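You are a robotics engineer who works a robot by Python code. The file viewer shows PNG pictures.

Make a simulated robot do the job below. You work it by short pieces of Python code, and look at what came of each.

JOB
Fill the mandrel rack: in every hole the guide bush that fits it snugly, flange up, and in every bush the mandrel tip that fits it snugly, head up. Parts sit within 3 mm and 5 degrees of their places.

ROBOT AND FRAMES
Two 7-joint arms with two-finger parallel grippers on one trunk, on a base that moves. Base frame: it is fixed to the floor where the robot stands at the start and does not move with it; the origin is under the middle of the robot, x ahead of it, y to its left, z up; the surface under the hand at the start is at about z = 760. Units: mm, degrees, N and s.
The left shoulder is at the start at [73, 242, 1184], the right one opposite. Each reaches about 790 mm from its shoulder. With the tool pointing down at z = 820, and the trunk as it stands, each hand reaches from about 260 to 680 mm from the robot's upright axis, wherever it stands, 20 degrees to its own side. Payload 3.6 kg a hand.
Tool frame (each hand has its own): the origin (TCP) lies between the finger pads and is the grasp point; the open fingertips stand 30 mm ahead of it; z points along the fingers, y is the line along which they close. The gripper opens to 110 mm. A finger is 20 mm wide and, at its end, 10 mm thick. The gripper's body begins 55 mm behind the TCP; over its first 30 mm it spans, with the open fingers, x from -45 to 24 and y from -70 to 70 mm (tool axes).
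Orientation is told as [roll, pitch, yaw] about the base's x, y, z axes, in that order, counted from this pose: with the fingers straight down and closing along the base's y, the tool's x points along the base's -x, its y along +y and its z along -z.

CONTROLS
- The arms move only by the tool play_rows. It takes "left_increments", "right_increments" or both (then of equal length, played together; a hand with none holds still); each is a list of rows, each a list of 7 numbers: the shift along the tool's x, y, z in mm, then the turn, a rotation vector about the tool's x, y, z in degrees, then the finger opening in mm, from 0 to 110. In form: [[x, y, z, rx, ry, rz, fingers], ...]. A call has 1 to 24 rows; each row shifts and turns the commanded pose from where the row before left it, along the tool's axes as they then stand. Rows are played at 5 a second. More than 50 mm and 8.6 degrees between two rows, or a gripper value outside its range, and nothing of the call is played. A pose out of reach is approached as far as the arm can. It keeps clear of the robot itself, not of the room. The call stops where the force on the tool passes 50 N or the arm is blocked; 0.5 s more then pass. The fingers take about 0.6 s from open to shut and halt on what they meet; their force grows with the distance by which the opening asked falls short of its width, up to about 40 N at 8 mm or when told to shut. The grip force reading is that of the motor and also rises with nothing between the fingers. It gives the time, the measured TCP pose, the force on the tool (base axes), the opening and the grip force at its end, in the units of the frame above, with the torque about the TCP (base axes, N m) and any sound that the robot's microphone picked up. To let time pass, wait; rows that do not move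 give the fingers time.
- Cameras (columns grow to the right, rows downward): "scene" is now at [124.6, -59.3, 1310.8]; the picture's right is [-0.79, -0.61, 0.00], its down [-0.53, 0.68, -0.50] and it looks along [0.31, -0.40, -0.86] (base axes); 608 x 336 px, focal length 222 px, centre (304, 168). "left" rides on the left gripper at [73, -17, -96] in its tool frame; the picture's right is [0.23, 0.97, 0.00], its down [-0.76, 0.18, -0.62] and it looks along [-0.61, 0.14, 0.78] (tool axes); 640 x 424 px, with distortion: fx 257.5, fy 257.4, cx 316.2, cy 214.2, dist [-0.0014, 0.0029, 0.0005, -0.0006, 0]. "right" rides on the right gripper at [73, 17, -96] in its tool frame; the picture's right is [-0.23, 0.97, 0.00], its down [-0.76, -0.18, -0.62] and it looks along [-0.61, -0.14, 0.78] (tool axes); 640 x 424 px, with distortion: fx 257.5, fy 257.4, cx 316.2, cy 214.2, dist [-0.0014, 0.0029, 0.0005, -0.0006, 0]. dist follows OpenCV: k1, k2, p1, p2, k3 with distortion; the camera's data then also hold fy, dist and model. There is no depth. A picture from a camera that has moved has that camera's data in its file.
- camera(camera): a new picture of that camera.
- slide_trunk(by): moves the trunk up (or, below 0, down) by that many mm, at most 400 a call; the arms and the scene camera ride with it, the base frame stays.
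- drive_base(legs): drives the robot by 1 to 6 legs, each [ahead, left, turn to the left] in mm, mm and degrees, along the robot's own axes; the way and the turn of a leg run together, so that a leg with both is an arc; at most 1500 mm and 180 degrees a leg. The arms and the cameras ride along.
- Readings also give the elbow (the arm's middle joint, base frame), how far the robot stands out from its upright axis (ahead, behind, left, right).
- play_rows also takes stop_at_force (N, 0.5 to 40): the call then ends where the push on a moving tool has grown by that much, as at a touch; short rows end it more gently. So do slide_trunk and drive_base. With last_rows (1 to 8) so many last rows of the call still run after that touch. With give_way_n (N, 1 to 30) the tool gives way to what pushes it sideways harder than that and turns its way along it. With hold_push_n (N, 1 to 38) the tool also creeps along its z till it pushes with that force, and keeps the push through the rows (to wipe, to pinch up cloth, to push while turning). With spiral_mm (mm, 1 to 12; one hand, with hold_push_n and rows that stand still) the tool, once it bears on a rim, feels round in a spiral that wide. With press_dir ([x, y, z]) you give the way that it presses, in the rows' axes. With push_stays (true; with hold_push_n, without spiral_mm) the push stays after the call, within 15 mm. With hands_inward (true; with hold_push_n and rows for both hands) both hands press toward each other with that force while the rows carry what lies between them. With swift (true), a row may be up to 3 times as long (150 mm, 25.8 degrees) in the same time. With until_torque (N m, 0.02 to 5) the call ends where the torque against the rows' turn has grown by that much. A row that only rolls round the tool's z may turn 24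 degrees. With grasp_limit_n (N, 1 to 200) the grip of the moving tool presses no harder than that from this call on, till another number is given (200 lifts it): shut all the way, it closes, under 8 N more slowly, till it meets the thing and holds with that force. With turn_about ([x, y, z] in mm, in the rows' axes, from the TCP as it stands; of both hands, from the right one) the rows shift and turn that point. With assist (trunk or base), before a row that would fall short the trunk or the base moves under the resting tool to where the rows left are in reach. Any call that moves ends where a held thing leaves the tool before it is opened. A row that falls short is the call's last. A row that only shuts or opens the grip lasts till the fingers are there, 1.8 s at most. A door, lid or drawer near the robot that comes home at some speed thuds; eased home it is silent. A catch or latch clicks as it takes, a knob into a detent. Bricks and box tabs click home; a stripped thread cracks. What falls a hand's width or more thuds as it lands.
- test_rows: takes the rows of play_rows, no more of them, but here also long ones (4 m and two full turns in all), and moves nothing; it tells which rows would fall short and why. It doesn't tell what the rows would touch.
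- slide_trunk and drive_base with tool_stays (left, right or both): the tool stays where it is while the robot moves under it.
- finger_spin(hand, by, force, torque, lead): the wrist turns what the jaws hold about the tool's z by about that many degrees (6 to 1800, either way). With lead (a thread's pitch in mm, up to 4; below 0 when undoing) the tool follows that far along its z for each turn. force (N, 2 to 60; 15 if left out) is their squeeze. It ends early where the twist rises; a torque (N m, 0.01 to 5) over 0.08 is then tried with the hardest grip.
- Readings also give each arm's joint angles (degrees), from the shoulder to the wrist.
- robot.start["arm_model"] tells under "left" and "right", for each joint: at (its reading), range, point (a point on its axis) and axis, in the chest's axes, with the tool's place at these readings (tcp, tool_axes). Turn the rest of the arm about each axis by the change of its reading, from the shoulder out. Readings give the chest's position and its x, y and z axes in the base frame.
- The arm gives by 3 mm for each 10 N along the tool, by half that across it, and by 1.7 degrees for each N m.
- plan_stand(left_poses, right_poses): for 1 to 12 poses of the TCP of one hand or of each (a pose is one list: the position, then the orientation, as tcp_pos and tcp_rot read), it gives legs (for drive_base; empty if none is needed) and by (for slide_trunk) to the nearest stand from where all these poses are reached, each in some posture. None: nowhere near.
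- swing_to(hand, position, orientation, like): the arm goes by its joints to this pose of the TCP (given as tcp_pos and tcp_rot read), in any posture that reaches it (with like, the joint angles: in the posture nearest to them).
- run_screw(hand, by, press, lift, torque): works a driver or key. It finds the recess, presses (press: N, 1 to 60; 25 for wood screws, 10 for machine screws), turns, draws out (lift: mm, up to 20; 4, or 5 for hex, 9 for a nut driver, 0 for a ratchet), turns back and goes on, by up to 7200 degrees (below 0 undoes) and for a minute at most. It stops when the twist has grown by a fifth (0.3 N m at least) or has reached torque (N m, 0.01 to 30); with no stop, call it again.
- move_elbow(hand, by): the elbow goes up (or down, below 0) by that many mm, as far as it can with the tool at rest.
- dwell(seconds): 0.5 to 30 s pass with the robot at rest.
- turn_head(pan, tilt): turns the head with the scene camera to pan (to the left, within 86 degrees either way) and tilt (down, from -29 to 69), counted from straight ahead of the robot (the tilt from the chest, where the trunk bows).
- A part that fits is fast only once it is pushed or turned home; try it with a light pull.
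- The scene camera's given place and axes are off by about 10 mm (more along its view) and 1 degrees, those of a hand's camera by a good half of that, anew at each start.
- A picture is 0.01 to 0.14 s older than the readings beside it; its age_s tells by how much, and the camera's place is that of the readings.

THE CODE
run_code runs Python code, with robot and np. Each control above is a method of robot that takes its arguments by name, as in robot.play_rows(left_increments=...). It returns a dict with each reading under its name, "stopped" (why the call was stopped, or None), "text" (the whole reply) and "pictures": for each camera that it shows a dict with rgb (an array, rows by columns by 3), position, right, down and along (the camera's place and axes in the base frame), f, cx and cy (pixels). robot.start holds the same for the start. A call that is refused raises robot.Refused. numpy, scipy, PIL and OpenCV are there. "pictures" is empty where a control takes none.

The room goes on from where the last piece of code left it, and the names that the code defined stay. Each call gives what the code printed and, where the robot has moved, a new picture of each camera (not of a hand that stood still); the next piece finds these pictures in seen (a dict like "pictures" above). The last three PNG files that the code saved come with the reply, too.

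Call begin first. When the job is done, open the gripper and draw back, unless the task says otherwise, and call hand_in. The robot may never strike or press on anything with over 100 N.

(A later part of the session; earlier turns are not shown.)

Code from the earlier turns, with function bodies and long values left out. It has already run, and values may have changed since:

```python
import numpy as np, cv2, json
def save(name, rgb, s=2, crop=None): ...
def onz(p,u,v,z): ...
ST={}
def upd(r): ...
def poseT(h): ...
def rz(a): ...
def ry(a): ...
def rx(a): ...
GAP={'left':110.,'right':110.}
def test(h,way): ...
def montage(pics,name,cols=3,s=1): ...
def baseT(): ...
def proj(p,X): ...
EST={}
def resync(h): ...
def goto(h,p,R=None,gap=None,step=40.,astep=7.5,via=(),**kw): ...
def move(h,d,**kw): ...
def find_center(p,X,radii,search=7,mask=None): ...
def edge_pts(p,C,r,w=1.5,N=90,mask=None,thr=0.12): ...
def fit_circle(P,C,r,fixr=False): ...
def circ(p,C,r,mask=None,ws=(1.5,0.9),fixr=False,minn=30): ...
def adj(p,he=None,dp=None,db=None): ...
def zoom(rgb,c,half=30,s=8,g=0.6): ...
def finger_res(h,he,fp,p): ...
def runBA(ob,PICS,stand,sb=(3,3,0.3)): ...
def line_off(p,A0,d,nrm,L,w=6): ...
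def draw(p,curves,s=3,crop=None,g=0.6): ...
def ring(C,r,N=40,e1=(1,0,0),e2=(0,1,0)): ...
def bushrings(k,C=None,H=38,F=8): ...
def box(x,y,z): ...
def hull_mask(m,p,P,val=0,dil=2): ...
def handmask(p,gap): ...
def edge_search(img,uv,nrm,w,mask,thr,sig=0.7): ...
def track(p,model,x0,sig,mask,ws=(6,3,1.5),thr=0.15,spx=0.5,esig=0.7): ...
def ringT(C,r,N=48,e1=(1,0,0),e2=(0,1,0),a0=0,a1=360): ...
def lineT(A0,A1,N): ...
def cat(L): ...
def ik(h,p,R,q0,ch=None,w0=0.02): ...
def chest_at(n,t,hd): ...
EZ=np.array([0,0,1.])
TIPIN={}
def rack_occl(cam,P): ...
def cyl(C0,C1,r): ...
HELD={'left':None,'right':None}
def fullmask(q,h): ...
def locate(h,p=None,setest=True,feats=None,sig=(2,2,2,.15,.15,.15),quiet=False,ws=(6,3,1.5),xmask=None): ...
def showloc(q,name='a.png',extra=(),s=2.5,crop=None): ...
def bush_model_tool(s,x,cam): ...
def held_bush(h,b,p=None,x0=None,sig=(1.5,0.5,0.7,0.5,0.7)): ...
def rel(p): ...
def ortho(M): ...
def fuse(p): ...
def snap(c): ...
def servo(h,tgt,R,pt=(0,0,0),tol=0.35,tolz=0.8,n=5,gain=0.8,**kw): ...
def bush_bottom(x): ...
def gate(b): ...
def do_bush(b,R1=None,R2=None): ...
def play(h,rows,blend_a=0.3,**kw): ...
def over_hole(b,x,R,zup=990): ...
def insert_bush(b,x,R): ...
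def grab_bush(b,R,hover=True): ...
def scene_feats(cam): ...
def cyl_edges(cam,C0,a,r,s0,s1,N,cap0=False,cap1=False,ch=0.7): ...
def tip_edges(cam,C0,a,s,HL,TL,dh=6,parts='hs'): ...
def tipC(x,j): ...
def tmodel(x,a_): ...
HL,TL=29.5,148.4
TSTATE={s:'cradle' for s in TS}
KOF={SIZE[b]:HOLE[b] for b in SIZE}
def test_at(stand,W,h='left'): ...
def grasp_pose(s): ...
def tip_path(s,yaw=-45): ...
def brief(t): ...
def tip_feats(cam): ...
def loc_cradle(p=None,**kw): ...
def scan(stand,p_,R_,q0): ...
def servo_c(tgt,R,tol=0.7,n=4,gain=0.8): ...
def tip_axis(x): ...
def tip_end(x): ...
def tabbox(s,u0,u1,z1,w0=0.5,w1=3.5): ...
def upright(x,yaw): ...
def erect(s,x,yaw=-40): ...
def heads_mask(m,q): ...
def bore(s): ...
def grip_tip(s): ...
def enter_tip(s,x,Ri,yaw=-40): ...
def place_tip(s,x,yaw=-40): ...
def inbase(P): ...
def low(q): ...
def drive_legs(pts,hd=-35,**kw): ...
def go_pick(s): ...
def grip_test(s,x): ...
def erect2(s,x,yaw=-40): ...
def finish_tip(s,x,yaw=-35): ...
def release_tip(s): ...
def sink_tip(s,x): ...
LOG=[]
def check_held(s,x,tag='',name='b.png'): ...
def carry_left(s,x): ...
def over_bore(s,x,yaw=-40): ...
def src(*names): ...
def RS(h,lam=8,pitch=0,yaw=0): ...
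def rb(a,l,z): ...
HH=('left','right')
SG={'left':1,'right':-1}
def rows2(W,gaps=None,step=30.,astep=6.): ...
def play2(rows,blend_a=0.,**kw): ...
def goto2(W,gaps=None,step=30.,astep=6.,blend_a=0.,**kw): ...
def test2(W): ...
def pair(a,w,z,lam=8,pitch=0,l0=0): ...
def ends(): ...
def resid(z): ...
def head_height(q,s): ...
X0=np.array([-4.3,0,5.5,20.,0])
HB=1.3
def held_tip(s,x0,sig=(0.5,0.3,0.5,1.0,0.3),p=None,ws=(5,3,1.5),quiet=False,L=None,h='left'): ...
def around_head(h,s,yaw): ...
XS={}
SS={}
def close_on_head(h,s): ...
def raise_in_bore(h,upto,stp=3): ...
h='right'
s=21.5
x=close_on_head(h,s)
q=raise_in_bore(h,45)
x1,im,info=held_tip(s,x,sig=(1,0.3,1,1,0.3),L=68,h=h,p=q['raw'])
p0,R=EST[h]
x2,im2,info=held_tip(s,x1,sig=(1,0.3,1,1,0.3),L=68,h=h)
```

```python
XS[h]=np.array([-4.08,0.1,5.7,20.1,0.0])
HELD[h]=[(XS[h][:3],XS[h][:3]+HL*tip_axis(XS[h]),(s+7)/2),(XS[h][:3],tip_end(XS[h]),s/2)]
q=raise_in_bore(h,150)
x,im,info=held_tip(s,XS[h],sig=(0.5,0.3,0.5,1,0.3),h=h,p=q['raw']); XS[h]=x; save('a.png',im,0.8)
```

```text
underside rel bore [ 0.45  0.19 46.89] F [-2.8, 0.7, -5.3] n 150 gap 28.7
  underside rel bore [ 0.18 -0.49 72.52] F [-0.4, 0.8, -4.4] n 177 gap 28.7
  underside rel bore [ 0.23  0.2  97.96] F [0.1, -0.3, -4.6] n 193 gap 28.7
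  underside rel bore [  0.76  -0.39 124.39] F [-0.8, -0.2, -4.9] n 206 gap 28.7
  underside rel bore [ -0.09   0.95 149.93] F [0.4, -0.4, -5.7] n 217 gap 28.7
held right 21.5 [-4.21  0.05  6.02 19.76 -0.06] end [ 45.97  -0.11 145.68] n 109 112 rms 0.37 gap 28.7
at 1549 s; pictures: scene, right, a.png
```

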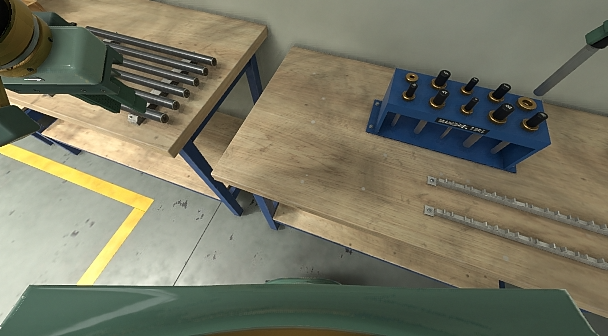

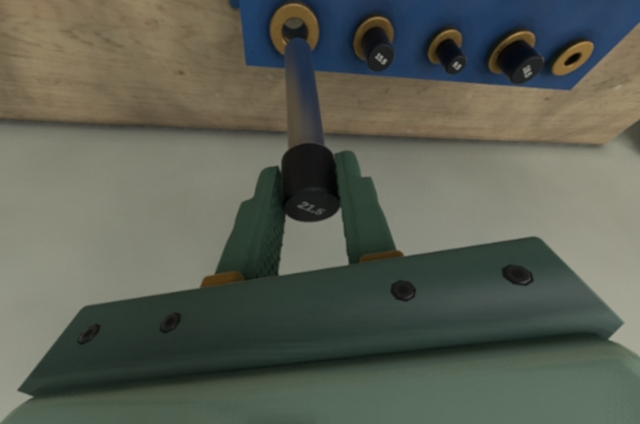

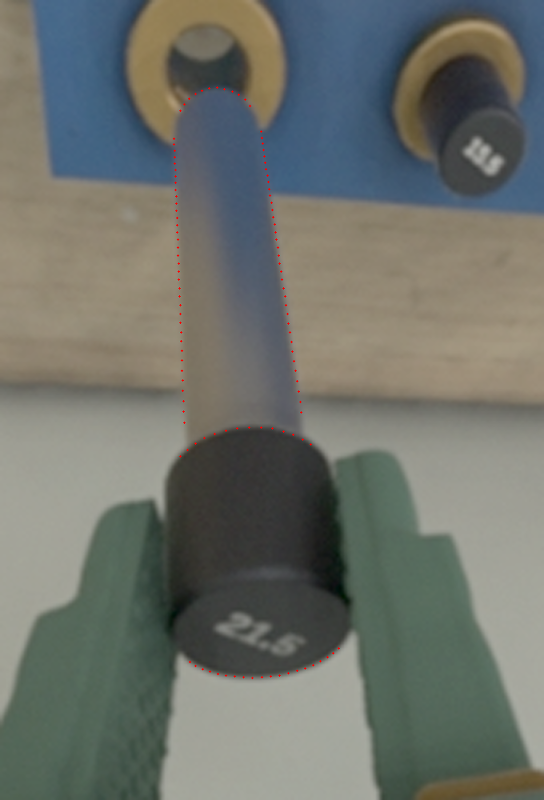

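```python
def chk(h,tag='',lim=3):
    s=SS[h]; x=XS[h]
    x1,im,info=held_tip(s,x,sig=(1.5,0.3,1.5,2,0.3),quiet=True,ws=(7,4,2.5,1.5),h=h)
    d=x1-x; print('  chk',h,tag,'t',ST['clock'],'d',d,'n',info['n'],'gap',ST[h+'_finger_gap'])
    assert info['n']>50 and np.linalg.norm(d[:3])<lim and abs(d[3])<2.5 and abs(ST[h+'_finger_gap']-(s+7.2))<0.9,'slip?'
    XS[h]=x1; return im
def endpos(h): return EST[h][0]+EST[h][1]@tip_end(XS[h])
h='right'
move(h,[0,0,25],step=8)
R=EST[h][1]; E=rb(530,-300,955); print(E); t=test(h,[(E-R@tip_end(XS[h]),R)]); assert 'every' in t,t
goto(h,E-R@tip_end(XS[h]),R,step=15); chk(h,'park')
drive_legs([(-75,-245)],-20); chk(h,'drive'); print(endpos(h))
for yaw in (-20,-35):
    Ri=upright(X0,yaw); Bo=bore(20); P=Bo+[0,0,HL+1.3]-Ri@X0[:3]
    print(yaw,brief(test('left',[(P+[0,0,70],Ri),(P,Ri),(P+[0,0,175],Ri)])))
```

```text
[ 520.18 -177.34  955.  ]
  chk right park t 1555.0 d [ 0.29  0.11 -0.43 -0.05  0.06] n 102 gap 28.7
base [ -74.66 -242.31  -20.4 ]
  chk right drive t 1559.7 d [-0.39 -0.04  0.61 -0.11 -0.12] n 112 gap 28.7
[ 317.9  -710.8   955.53]
-20 ok
-35 ok
at 1560 s; pictures: scene, right, left
```

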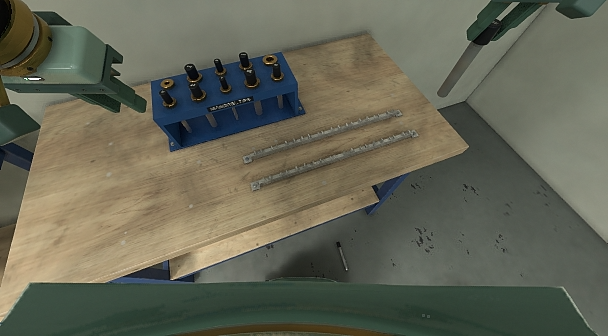

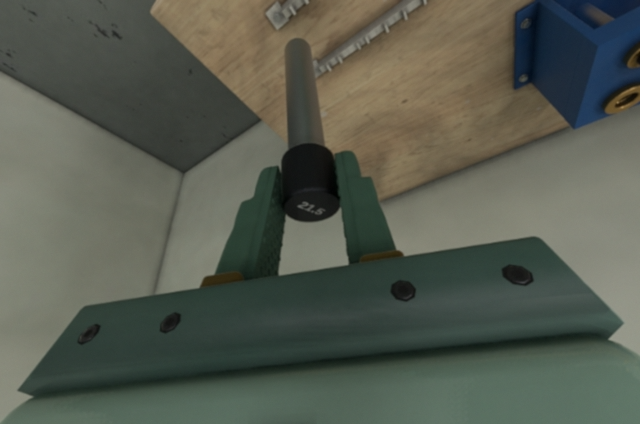

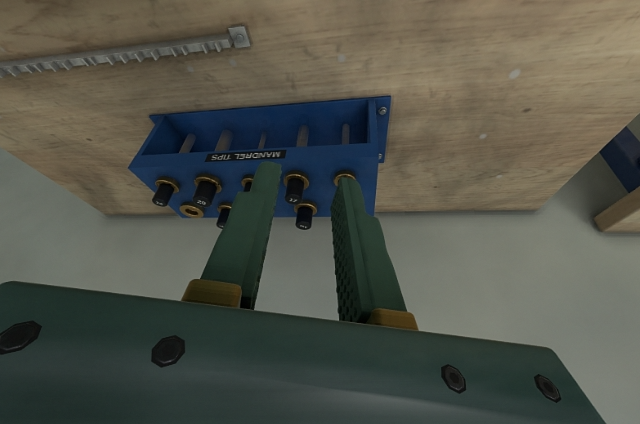

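```python
h='left'; s=20
q=around_head(h,s,-25)
x=close_on_head(h,s); q=raise_in_bore(h,45)
x1,im,info=held_tip(s,x,sig=(1,0.3,1,0.2,0.3),L=68,h=h,p=q['raw'])
p0,R=EST[h]; goto(h,p0,R,via=[(p0+[0,0,10*(i%2==0)],R) for i in range(23)],step=13,blend_a=0); upd(robot.dwell(seconds=6))
x2,im2,info=held_tip(s,x,sig=(1,0.3,1,0.2,0.3),L=68,h=h); montage([im,im2],'a.png',2,0.8)
assert np.linalg.norm(x2[:3]-x1[:3])<0.6
q=raise_in_bore(h,150)
x,im,info=held_tip(s,XS[h],sig=(0.5,0.3,0.5,1,0.3),h=h,p=q['raw']); XS[h]=x; save('b.png',im,0.6)
```

```text
servo 0 e [-0.67 -0.6   2.82] ang [-0.14  0.35 -0.12] n 230 rms 0.51
  servo 1 e [-0.04  0.54 -0.37] ang [-0.15  0.36 -0.13] n 217 rms 0.52
  servo 0 e [-0.24 -0.44 -5.38] ang [ 0.24 -0.54  0.01] n 176 rms 0.53
  servo 1 e [ 0.52 -0.9  -0.26] ang [-0.02  0.31  0.05] n 174 rms 0.51
  servo 2 e [-0.63  0.38  0.44] ang [-0.01  0.3   0.04] n 165 rms 0.52
  servo 3 e [-0.37  0.44  0.18] ang [0.02 0.3  0.08] n 169 rms 0.51
  servo 4 e [0.82 0.37 0.1 ] ang [-0.03  0.31  0.04] n 173 rms 0.51
  servo 5 e [-0.16  1.1  -0.04] ang [0.01 0.3  0.06] n 174 rms 0.5
  servo 6 e [-0.26  0.28  0.87] ang [0.01 0.33 0.06] n 172 rms 0.51
F [0.4, 0.3, 0.3]
gap 27.1 grip 40.0 F [1.3, -0.2, -0.5] [-0.02, -0.01, 0.03]
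loc left [ 1.15  0.6  -0.41 -0.24  0.05 -0.03] n 177 / 222 rms 0.51 vs est [0.55 0.07 0.12]
by scene [-3.7  -0.15  4.79] 20.2747816051987 -0.06130871029560045
held left 20 [-3.84 -0.02  5.17 20.25 -0.01] end [ 47.51  -0.04 144.4 ] n 30 33 rms 0.35 gap 27.1
  underside rel bore [ 0.35 -0.17  0.99] F [0.5, -0.2, -0.9] n 165 gap 27.1
  underside rel bore [ 0.62  0.09 10.03] F [0.1, -0.5, -3.6] n 156 gap 27.1
  underside rel bore [-0.81 -0.08 35.91] F [0.0, -0.8, -4.1] n 194 gap 27.1
  underside rel bore [ 0.54 -0.09 44.21] F [-1.1, 0.8, -3.8] n 205 gap 27.1
held left 20 [-3.77 -0.03  4.86 20.14 -0.2 ] end [ 47.33  -0.55 144.18] n 101 104 rms 0.25 gap 27.1
held left 20 [-3.75 -0.04  4.84 20.15 -0.18] end [ 47.36  -0.51 144.15] n 102 105 rms 0.25 gap 27.1
  underside rel bore [ 0.17 -0.14 45.17] F [0.0, 0.4, -4.9] n 200 gap 27.1
  underside rel bore [ 0.23 -0.39 69.24] F [-0.3, 0.0, -3.8] n 227 gap 27.1
  underside rel bore [ 0.45 -0.64 97.28] F [-0.8, 0.8, -4.4] n 260 gap 27.1
  underside rel bore [ -0.51   0.41 121.79] F [0.6, 0.1, -3.6] n 279 gap 27.1
  underside rel bore [ -0.54  -0.19 147.78] F [-0.5, 0.0, -3.9] n 270 gap 27.1
held left 20 [-3.57 -0.16  4.7  19.87 -0.04] end [ 46.86  -0.27 144.27] n 113 116 rms 0.25 gap 27.1
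at 1605 s; pictures: scene, left, a.png, b.png
```

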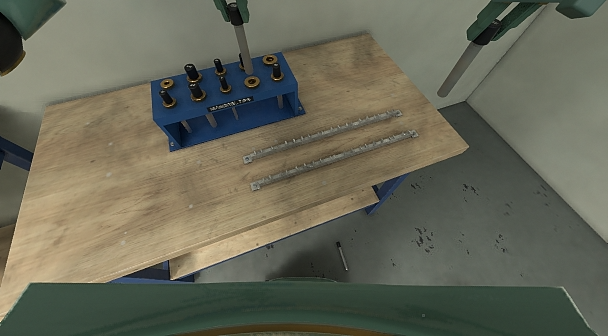

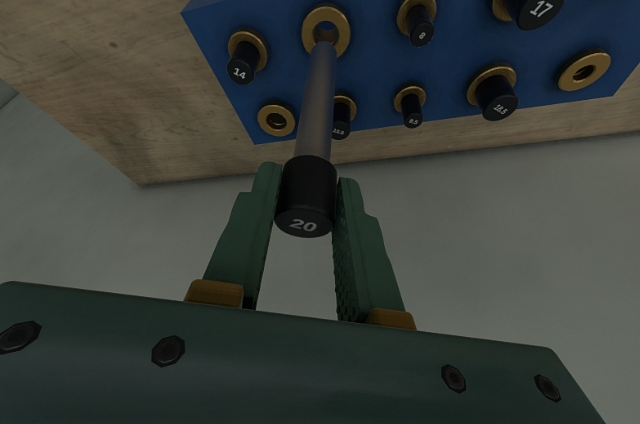

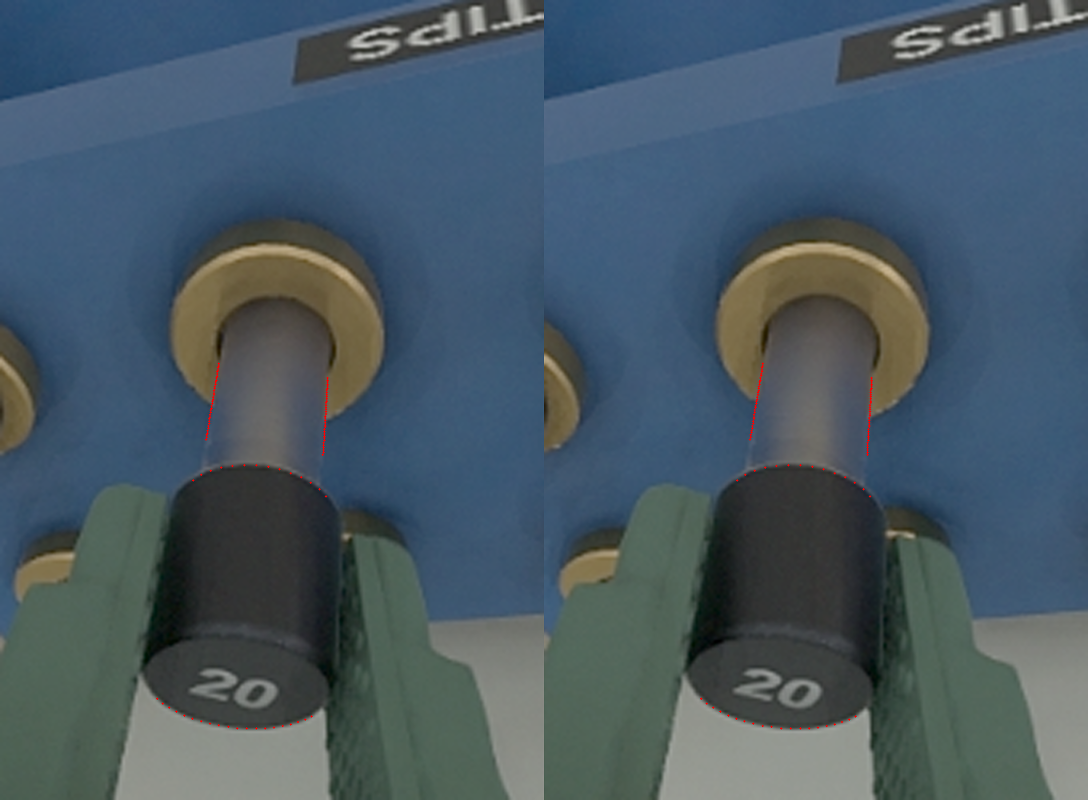

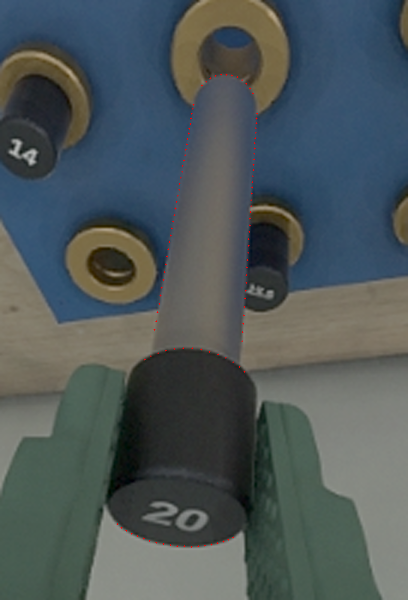

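```python
def Rst(h,lam=0,yaw=None,pitch=0):
    if yaw is None: yaw=baseT()[2]
    return rz(yaw)@rx(-SG[h]*lam)@ry(-pitch)@upright(XS[h],0)
def at(h,E,R): return (np.array(E,float)-R@tip_end(XS[h]),R)
def pair2(a,w,z,lam=2.5,l0=0): return {h:at(h,rb(a,l0+SG[h]*w,z),Rst(h,lam)) for h in HH}
move('left',[0,0,27],step=8)
W=pair2(450,200,955); t=test2(W); assert 'every' in t,t
goto2(W,step=15,blend_a=0.3)
for h in HH: chk(h,'in front')
drive_legs([(-450,-300)],0)
for h in HH: chk(h,'drive')
W=pair2(440,200,480); t=test2(W); assert 'every' in t,t
goto2(W,step=20,blend_a=0.3)
for h in HH: chk(h,'low'); print(ST[h+'_joint angles'])
r=upd(robot.slide_trunk(by=-300)); print(r['stopped'],ST['trunk travel left (down, up)'])
for h in HH: resync(h); chk(h,'trunk'); print(endpos(h),ST[h+'_joint angles'])
```

```text
chk left in front t 1611.3 d [ 0.12  0.02 -0.12 -0.19 -0.  ] n 114 gap 27.1
  chk right in front t 1611.8 d [ 0.01  0.08 -0.   -0.   -0.08] n 104 gap 28.7
base [-442.3  -303.27    0.3 ]
  chk left drive t 1616.7 d [-0.21  0.16  0.38  0.05 -0.05] n 114 gap 27.1
  chk right drive t 1617.2 d [ 0.12  0.13 -0.18 -0.04  0.02] n 89 gap 28.7
  chk left low t 1623.5 d [ 0.09  0.02 -0.15 -0.02  0.  ] n 94 gap 27.1
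[46.4, 38.7, -88.5, 87.8, 40.9, -58.3, 89.0]
  chk right low t 1624.0 d [ 0.07 -0.08 -0.05 -0.02  0.04] n 86 gap 28.7
[47.5, 38.5, -90.7, 87.8, 40.2, -57.2, 90.5]
None [0.0, 763.0]
  chk left trunk t 1628.8 d [-0.14 -0.03  0.24  0.04 -0.02] n 100 gap 27.1
[ -2.69 -99.22 182.75] [21.4, 36.2, -43.8, 107.9, 23.4, -71.5, 73.2]
  chk right trunk t 1629.3 d [-0.18 -0.12  0.58 -0.08 -0.36] n 84 gap 28.7
[   0.08 -501.42  181.58] [22.6, 37.0, -45.7, 108.1, 23.9, -71.7, 74.7]
at 1629 s; pictures: scene, right, left
```

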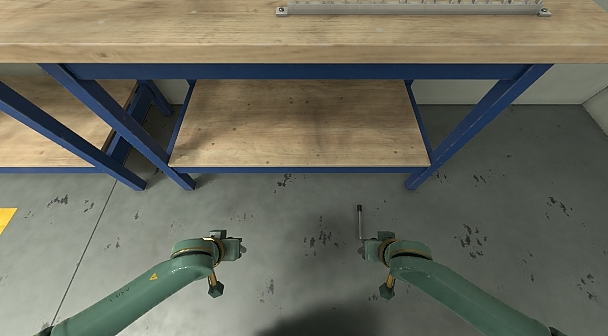

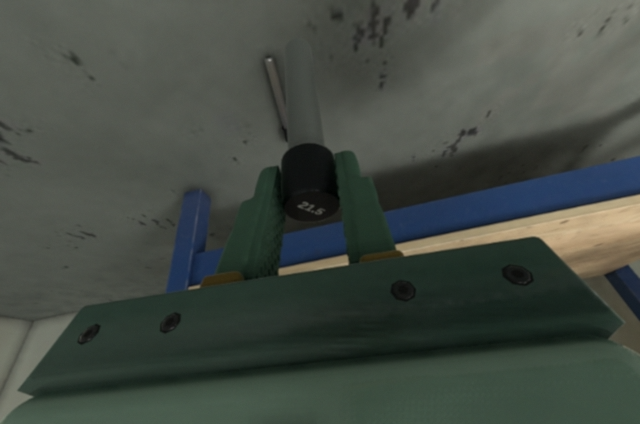

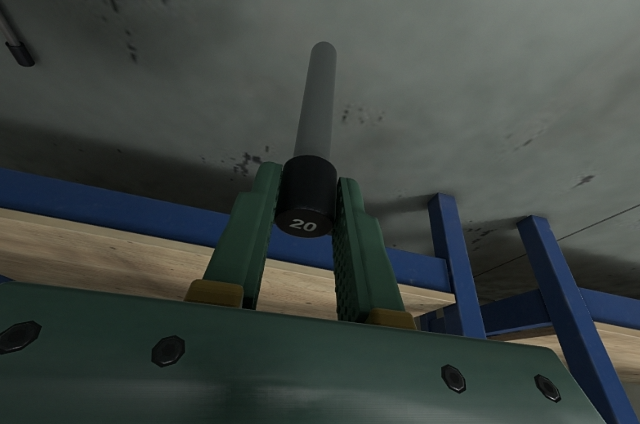

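```python
def endm(h): p,R=poseT(h); return p+R@tip_end(XS[h])
def inrb(P): n0,t0,hd=baseT(); return rz(-hd)@(np.array(P)-[n0,t0,0])
goto2([pair2(440,200,60),pair2(440,100,60)],step=15,blend_a=0.3)
r=goto2(pair2(440,77,60),step=4,stop_at_force=5); upd(robot.dwell(seconds=0.6))
for h in HH: print(h,inrb(endm(h)),ST[h+'_mean force'])
montage([snap('scene'),snap('left'),snap('right')],'a.png',2)
goto2(pair2(440,110,14),step=10)
ZF={}
for h in HH:
    r=move(h,[0,0,-22],step=1.5,stop_at_force=2.5); upd(robot.dwell(seconds=0.6)); print(h,'end',inrb(endm(h)),'F',ST[h+'_mean force'])
    ZF[h]=endm(h)[2]
    move(h,[0,0,25],step=5)
```

```text
left [441.73  75.49  56.95] [0.08, -0.17, -4.55]
right [440.62 -77.99  59.99] [-0.01, 0.07, -5.19]
STOPPED left stopped in row 11 (left hand): the force on the tool changed by as much as was asked; the commanded pose now lies on the row's line, as far along as the tool got
left end [440.11 108.96   1.53] F [0.06, 0.41, -4.14]
STOPPED right stopped in row 12 (right hand): the force on the tool changed by as much as was asked; the commanded pose now lies on the row's line, as far along as the tool got
right end [ 438.51 -110.81    1.79] F [0.51, 0.23, -4.33]
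at 1647 s; pictures: scene, right, left, a.png
```

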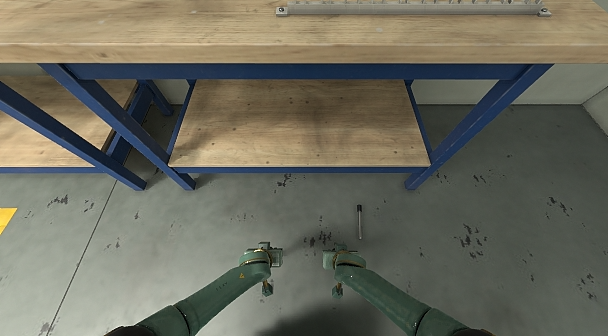

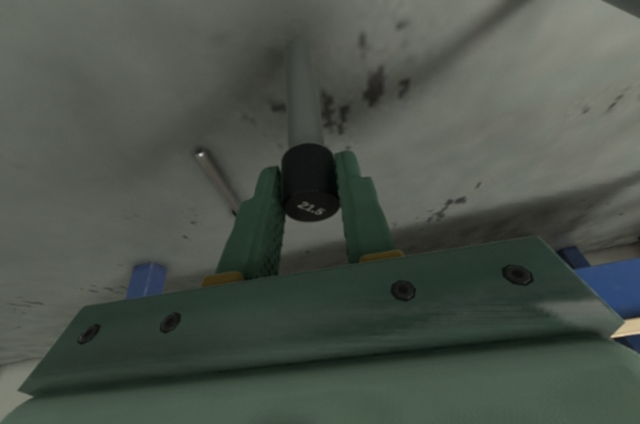

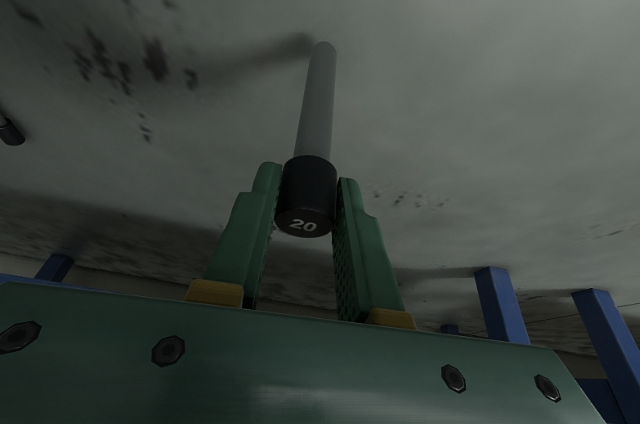

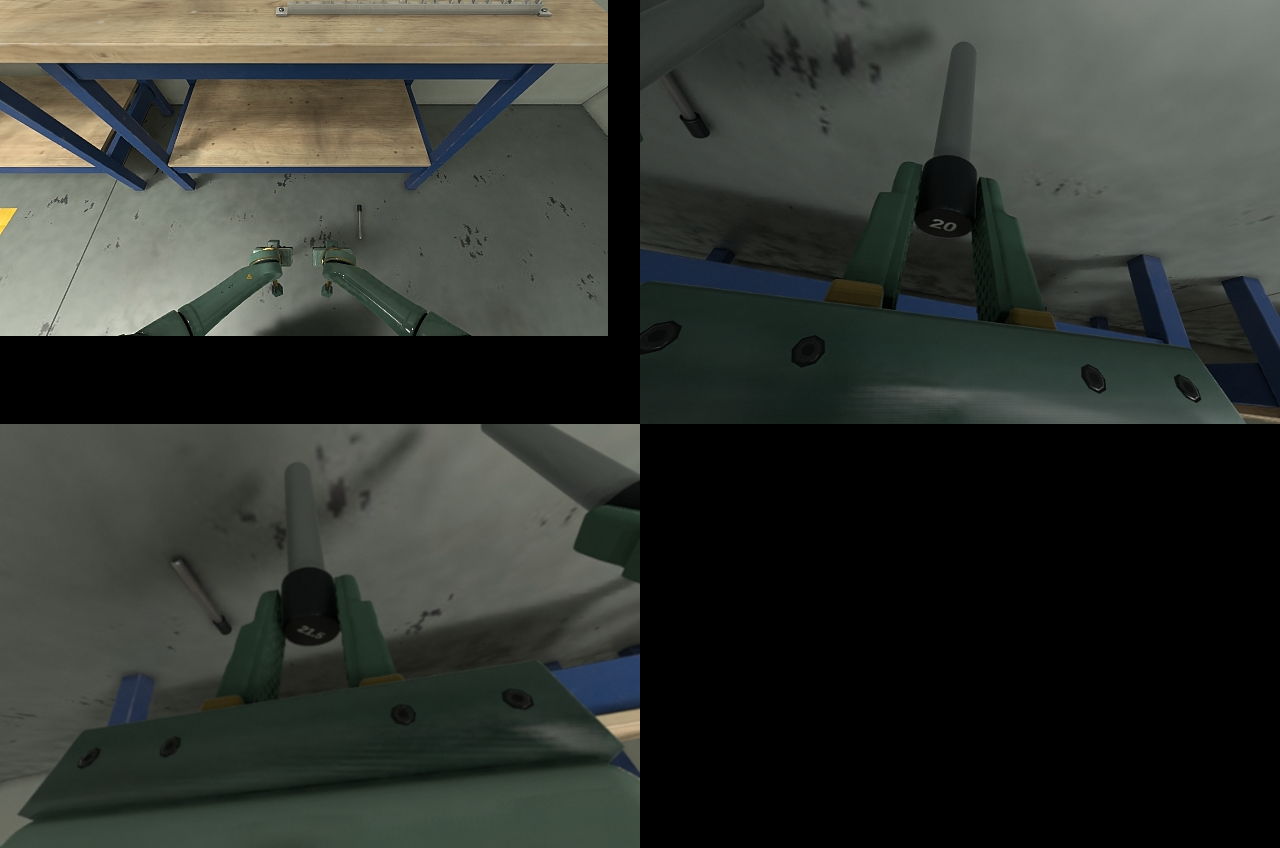

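```python
goto2(pair2(450,200,70),step=12,blend_a=0.3)
drive_legs([(-305,-400)],0)
upd(robot.dwell(seconds=0.5)); pr=snap('right'); q=adj(pr)
def ftip(x,z0=0.):
    """x: head-end n,t, direction (deg) from head to shank"""
    d=np.array([np.cos(np.radians(x[2])),np.sin(np.radians(x[2])),-3.5/119]); d/=np.linalg.norm(d)
    return np.array([x[0],x[1],10.6+z0]),d
def ftip_pts(q,x,z0=0.):
    C,a=ftip(x,z0); cam=q['position']
    return cat(cyl_edges(cam,C,a,9.78,0,HL,12,cap0=True)+cyl_edges(cam,C,a,6.25,HL+6,TL,30,cap1=True))
FT=np.array([266,-572,174.1])
save('a.png',draw(q,[ftip_pts(q,FT)[0]],3,(100,0,540,260)),1)
```

```text
base [-308.82 -406.48    0.  ]
at 1652 s; pictures: scene, right, left, a.png
```

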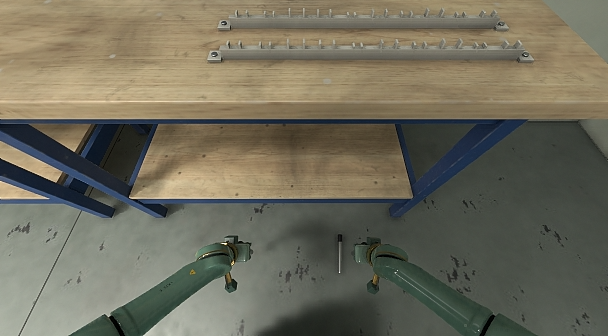

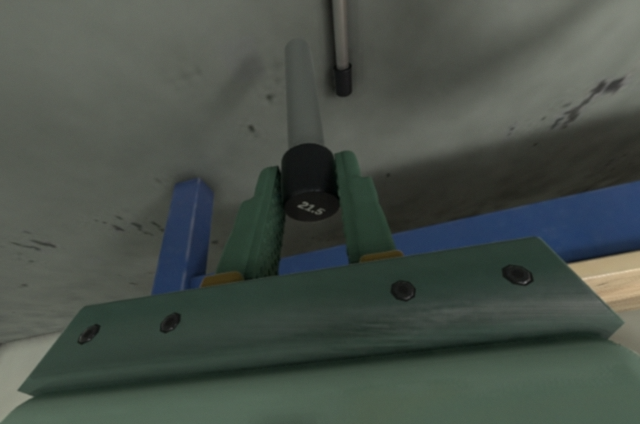

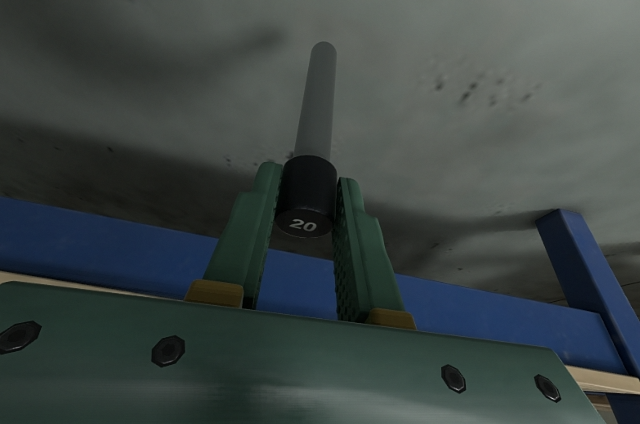

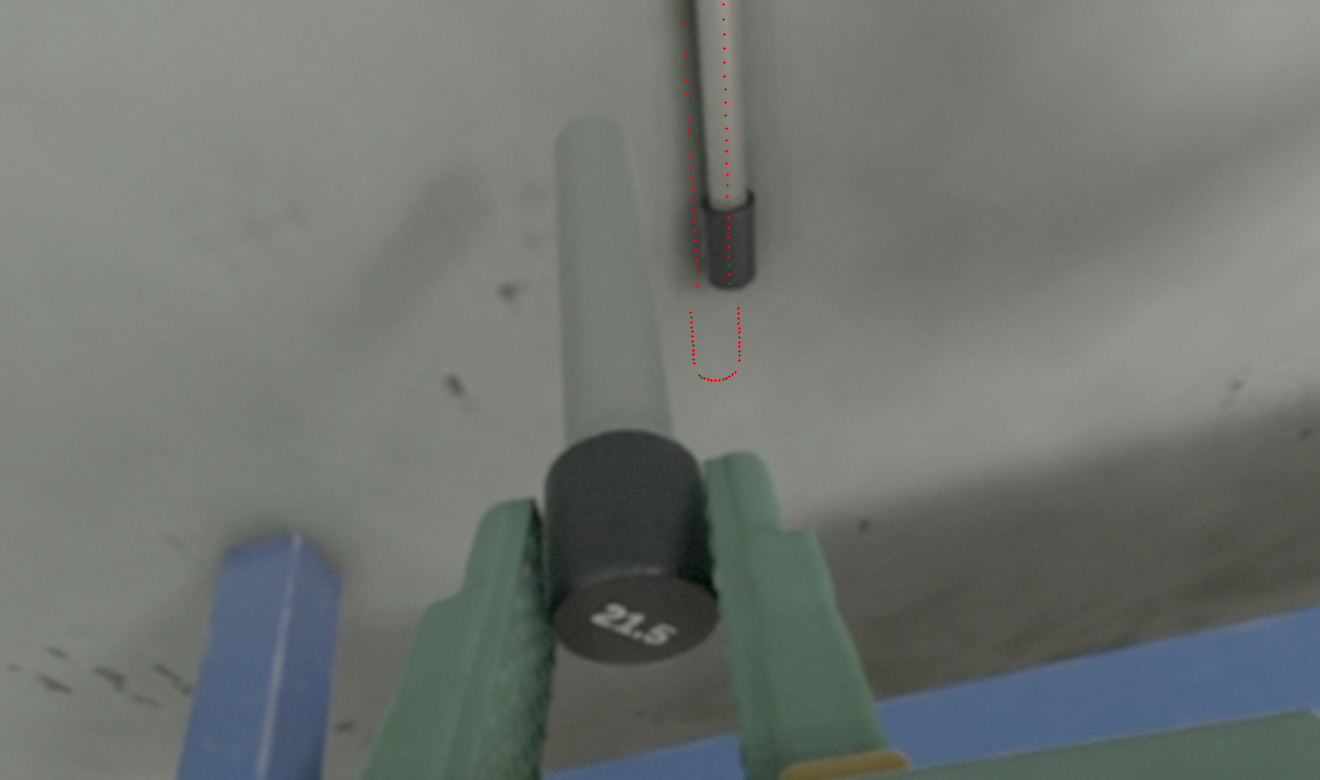

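```python
def fit_ft(q,x0,sig=(5,5,3),ws=(6,3,1.5),z0=0.,name=None):
    h=q['cam']; m=fullmask(q,h)
    x,info=track(q,lambda x:(q,)+ftip_pts(q,x,z0),x0,sig,m,ws=ws,thr=0.08,esig=0.8 if h=='left' else 1.0)
    C,a=ftip(x); print('floor tip',h,'head',x,'shank end',C+TL*a,'n',info['n'],info.get('N'),info['rms'])
    return x,draw(q,[ftip_pts(q,x,z0)[0]],2,(0,0,640,300))
def from_px(q,u1,u2):
    A=onz(q,*u1,10.6); Bq=onz(q,*u2,7); d=Bq-A; return np.array([A[0],A[1],np.degrees(np.arctan2(d[1],d[0]))])
FT,im=fit_ft(q,from_px(q,(343,92),(339.5,0)),ws=(4,2,1.5)); print('base',baseT())
C,a=ftip(FT); P=C+75*a; print(P,inrb(P))
h='right'; R=Rst(h,0)
goto(h,*at(h,[P[0],P[1]-32,25],R),step=10)
r=goto(h,*at(h,[P[0],P[1]-32,4.5],R),step=2,stop_at_force=2.5); print(endm(h))
r=move(h,[0,70,0],step=2,stop_at_force=4); upd(robot.dwell(seconds=1.5)); print(endm(h),ST['right_mean force'])
save('a.png',im,0.7)
```

```text
floor tip right head [ 225.66 -561.01  175.68] shank end [  77.75 -549.84    6.24] n 43 56 0.51
base (np.float64(-308.945775457555), np.float64(-406.4276169589488), 0.0)
[ 150.91 -555.36    8.4 ] [ 459.86 -148.94    8.4 ]
[ 151.08 -589.08    4.46]
[ 150.84 -519.61    5.26] [-0.06, 0.02, -5.17]
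at 1666 s; pictures: scene, right, a.png
```

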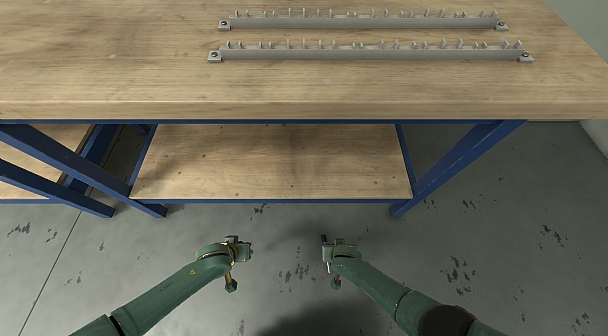

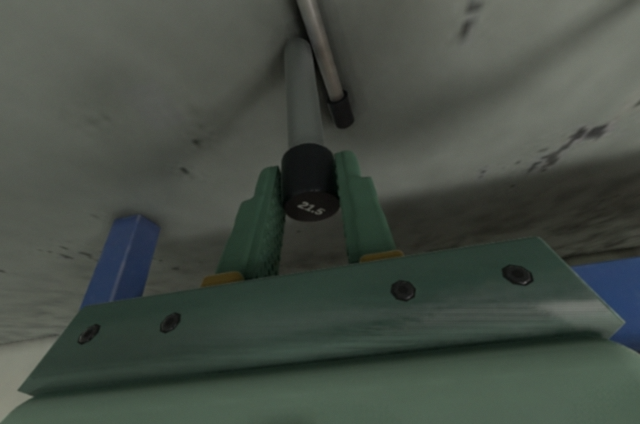

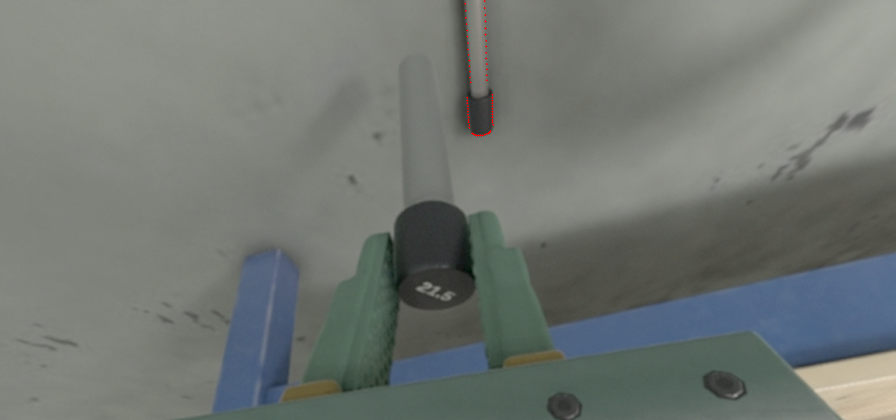

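```python
q=adj(snap('right')); FT,im=fit_ft(q,from_px(q,(344,123),(307,0)),ws=(4,2,1.5))
def apex(x): C,a=ftip(x); return (C+360*a)[:2]
print('apex',apex(FT))
def roll_to(th1,h='right',rad=280):
    global FT
    A=apex(FT); th0=FT[2]-180; W=[]; R=Rst(h,0); off=np.degrees(17.2/rad)
    for th in np.linspace(th0,th1,max(2,int((th1-th0)/4)+1))[1:]:
        u=np.radians(th-off); W.append(at(h,[A[0]+rad*np.cos(u),A[1]+rad*np.sin(u),4.5],R))
    t=test(h,W); assert 'every' in t,t
    r=goto(h,*W[-1],via=W[:-1],step=3,stop_at_force=4); upd(robot.dwell(seconds=1.0))
    u=np.radians(th1); FT=np.array([A[0]+360*np.cos(u),A[1]+360*np.sin(u),180+th1])
    q=adj(snap(h)); FT,im=fit_ft(q,FT,ws=(9,5,3,1.5)); print('apex',apex(FT)); return im
im=roll_to(32); save('a.png',im,0.7)
```

```text
floor tip right head [ 222.78 -489.99 -172.36] shank end [  75.76 -509.71    6.24] n 52 55 0.31
apex [-133.87 -537.83]
Traceback (most recent call last):
  File "code118", line 13, in <module>
    im=roll_to(32); save('a.png',im,0.7)
  File "code118", line 9, in roll_to
    t=test(h,W); assert 'every' in t,t
  File "code7", line 48, in test
    return robot.test_rows(**{h+'_increments':rows})['text']
           ~~~~~~~~~~~~~~~^^^^^^^^^^^^^^^^^^^^^^^^^^
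Refused: the rows must be a list of 1 to 24 entries
at 1666 s; pictures: none, as the robot has not moved
```

```python
def roll_to(th1,h='right',rad=280):
    global FT
    A=apex(FT); th0=(FT[2])%360-180; W=[]; R=Rst(h,0); off=np.degrees(17.2/rad)
    for th in np.linspace(th0,th1,max(2,int((th1-th0)/4)+1))[1:]:
        u=np.radians(th-off); W.append(at(h,[A[0]+rad*np.cos(u),A[1]+rad*np.sin(u),4.5],R))
    t=test(h,W); assert 'every' in t,t
    r=goto(h,*W[-1],via=W[:-1],step=3,stop_at_force=4); upd(robot.dwell(seconds=1.0))
    u=np.radians(th1); FT=np.array([A[0]+360*np.cos(u),A[1]+360*np.sin(u),180+th1])
    q=adj(snap(h)); FT,im=fit_ft(q,FT,ws=(9,5,3,1.5)); print('apex',apex(FT)); return im
im=roll_to(32); save('a.png',im,0.7); print(inrb(endm('right')))
```

```text
Traceback (most recent call last):
  File "code119", line 10, in <module>
    im=roll_to(32); save('a.png',im,0.7); print(inrb(endm('right')))
  File "code119", line 6, in roll_to
    t=test(h,W); assert 'every' in t,t
                        ^^^^^^^^^^^^
AssertionError: right hand would fall short: row 6 (row 6: the arm is stretched; short by 21.0 mm and 0.0 degrees; no clear posture reaches the last pose from here; with assist the robot looks for a place from which the rows are in reach)
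at 1666 s; pictures: scene
```

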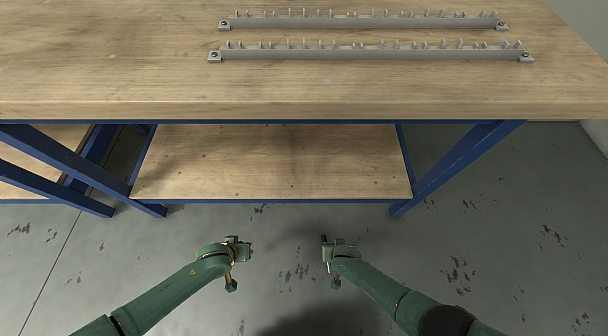

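```python
def restage(n,t,h='right',rad=280):
    A=apex(FT); u=np.radians(FT[2]%360-180-np.degrees(27/rad)); S=np.array([A[0]+rad*np.cos(u),A[1]+rad*np.sin(u)])
    goto(h,*at(h,[*S,45],Rst(h,0)),via=[at(h,[*S,8],Rst(h,0))],step=8,blend_a=0.3)
    drive_legs([(n,t)],0)
    R=Rst(h,0); W=[at(h,[*S,45],R),at(h,[*S,5],R)]; tt=test(h,W); assert 'every' in tt,tt
    goto(h,*W[0],step=15,blend_a=0.5); goto(h,*at(h,[*S,16],R),step=8,blend_a=0.5)
    goto(h,*W[1],step=2,stop_at_force=2.5); print('stick',endm(h),inrb(endm(h)))
restage(-320,-240)
im=roll_to(38); save('a.png',im,0.7); print(inrb(endm('right')))
for h in HH: chk(h)
```

```text
base [-317.98 -238.05    0.3 ]
stick [ 147.23 -527.5     3.96] [ 463.58 -291.61    3.96]
floor tip right head [ 142.13 -310.92  221.4 ] shank end [  30.87 -409.02    6.24] n 51 55 0.31
apex [-127.78 -548.91]
[ 412.2  -143.55    5.76]
  chk left  t 1690.5 d [-0.27  0.03  0.53  0.11  0.02] n 114 gap 27.1
  chk right  t 1691.0 d [-0.33  0.17 -0.33  1.47  0.54] n 88 gap 28.7
at 1691 s; pictures: scene, right, left, a.png
```

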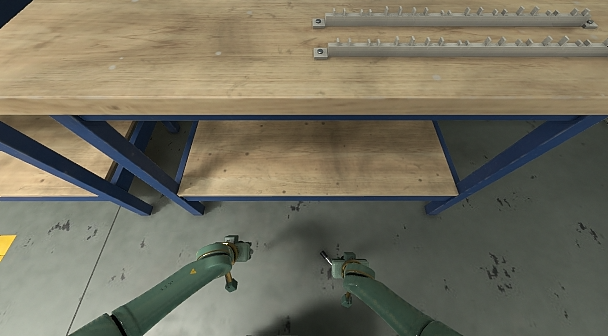

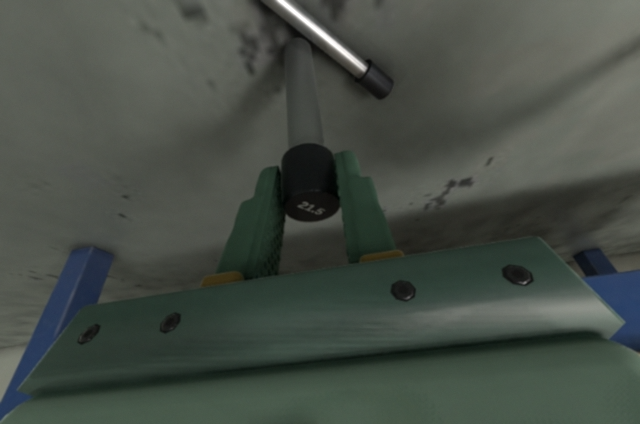

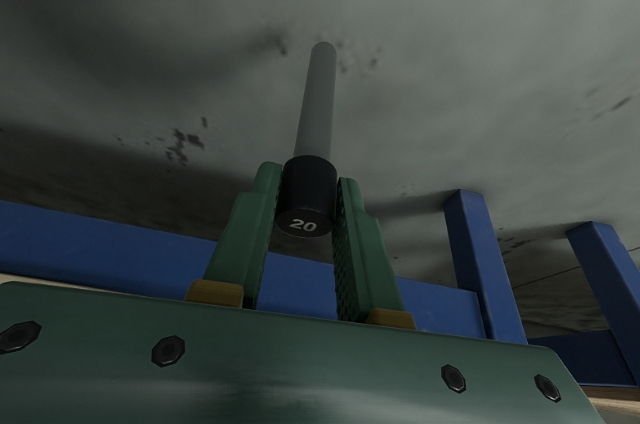

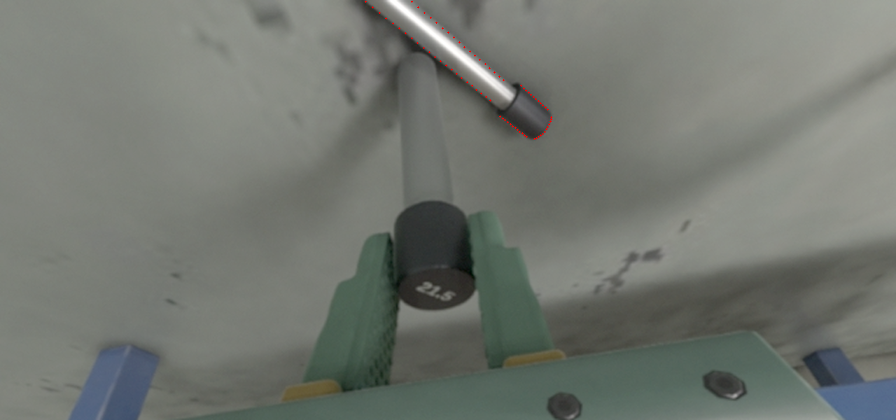

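```python
XREF={'right':np.array([-4.21,0.05,6.02,19.76,-0.06]),'left':np.array([-3.57,-0.16,4.7,19.87,-0.04])}
for h in HH: XS[h]=XREF[h].copy()
def chk(h,tag='',lim=3,keep=False):
    s=SS[h]; x=XS[h]
    x1,im,info=held_tip(s,x,sig=(1.5,0.3,1.5,2,0.3),quiet=True,ws=(4,2.5,1.5),h=h)
    d=x1-x; print('  chk',h,tag,'t',ST['clock'],'d',d,'n',info['n'],'gap',ST[h+'_finger_gap'])
    assert info['n']>50 and np.linalg.norm(d[:3])<lim and abs(d[3])<2.5 and abs(ST[h+'_finger_gap']-(s+7.2))<0.9,'slip?'
    if keep: XS[h]=x1
    return im
restage(-385,-100)
im=roll_to(70); save('a.png',im,0.7); print(inrb(endm('right')))
```

```text
base [-384.99 -100.22    0.5 ]
stick [  98.95 -384.95    5.56] [ 481.44 -288.95    5.56]
floor tip right head [  -6.55 -212.05  247.86] shank end [ -62.46 -349.45    6.24] n 37 59 0.65
apex [-142.19 -545.35]
[ 368.02 -192.83    5.56]
at 1713 s; pictures: scene, right, left, a.png
```

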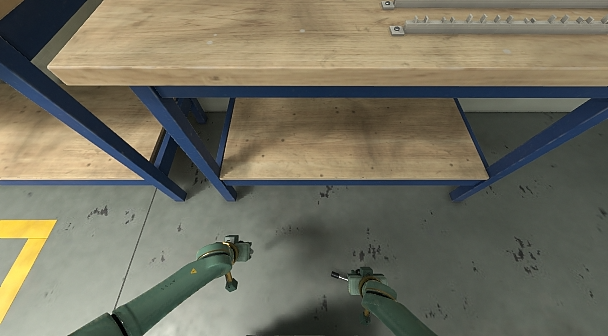

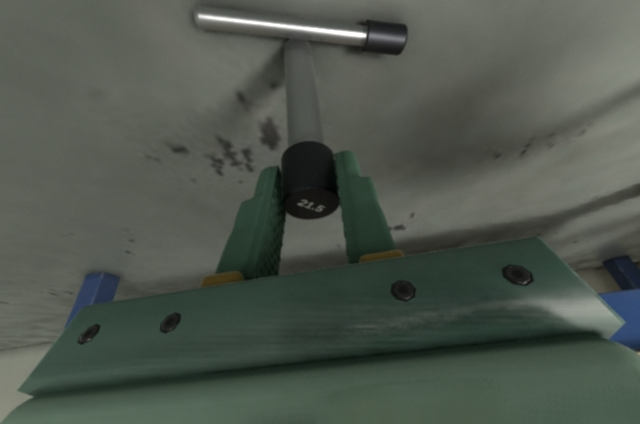

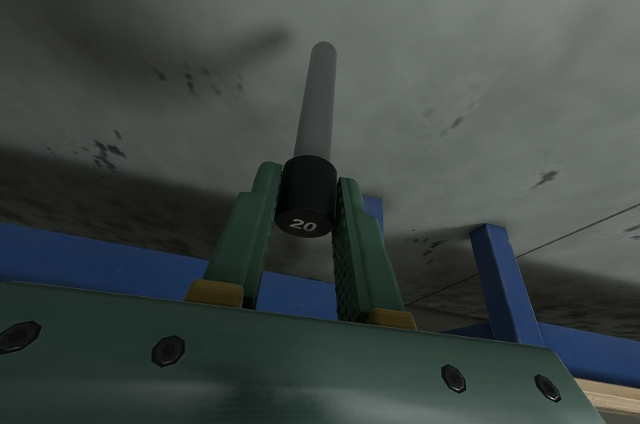

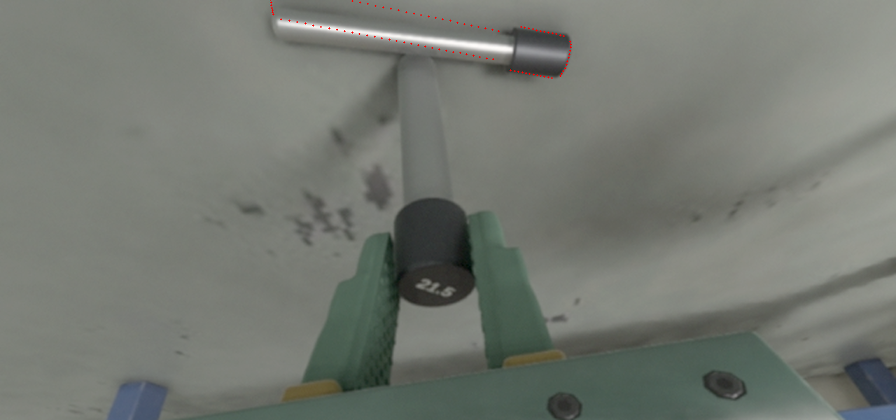

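```python
ims=[]
for h in HH:
    x,im,info=held_tip(SS[h],XS[h],sig=(2,0.3,3,2,0.3),ws=(6,4,2.5,1.5),h=h,L=135); ims.append(im)
    print(ST[h+'_grip_force'],ST[h+'_finger_gap'],ST[h+'_mean force'],ST[h+'_wrist_torque'],GAP[h])
montage(ims,'a.png',2,0.9)
q=adj(snap('right')); FT,im=fit_ft(q,from_px(q,(404,39),(196,17)),ws=(3,2,1.5)); save('b.png',im,0.8)
print(LOG[-3:])
```

```text
held left 20 [-3.34 -0.11  4.98 18.41  0.09] end [ 43.52   0.13 145.79] n 105 105 rms 0.18 gap 27.1
39.9 27.1 [0.1, 0.06, -4.15] [0.02, 0.01, 0.0] 0.0
held right 21.5 [-3.17  0.18  7.65 17.48 -0.63] end [ 41.4   -1.44 149.19] n 93 101 rms 0.38 gap 28.7
39.9 28.7 [0.27, 0.31, -5.35] [0.0, 0.03, 0.01] 0.0
floor tip right head [  -7.12 -210.86 -108.37] shank end [ -53.86 -351.64    6.24] n 64 83 0.47
[(20, 'raise', 1387.0, array([ 0.05, -0.06, -0.1 , -0.03,  0.1 ])), (20, 'drive right', 1391.8, array([ 0.05, -0.05, -0.09,  0.03,  0.02])), (20, 'over', 1394.0, array([ 0.07,  0.  , -0.12,  0.08, -0.02]))]
at 1714 s; pictures: scene, a.png, b.png
```

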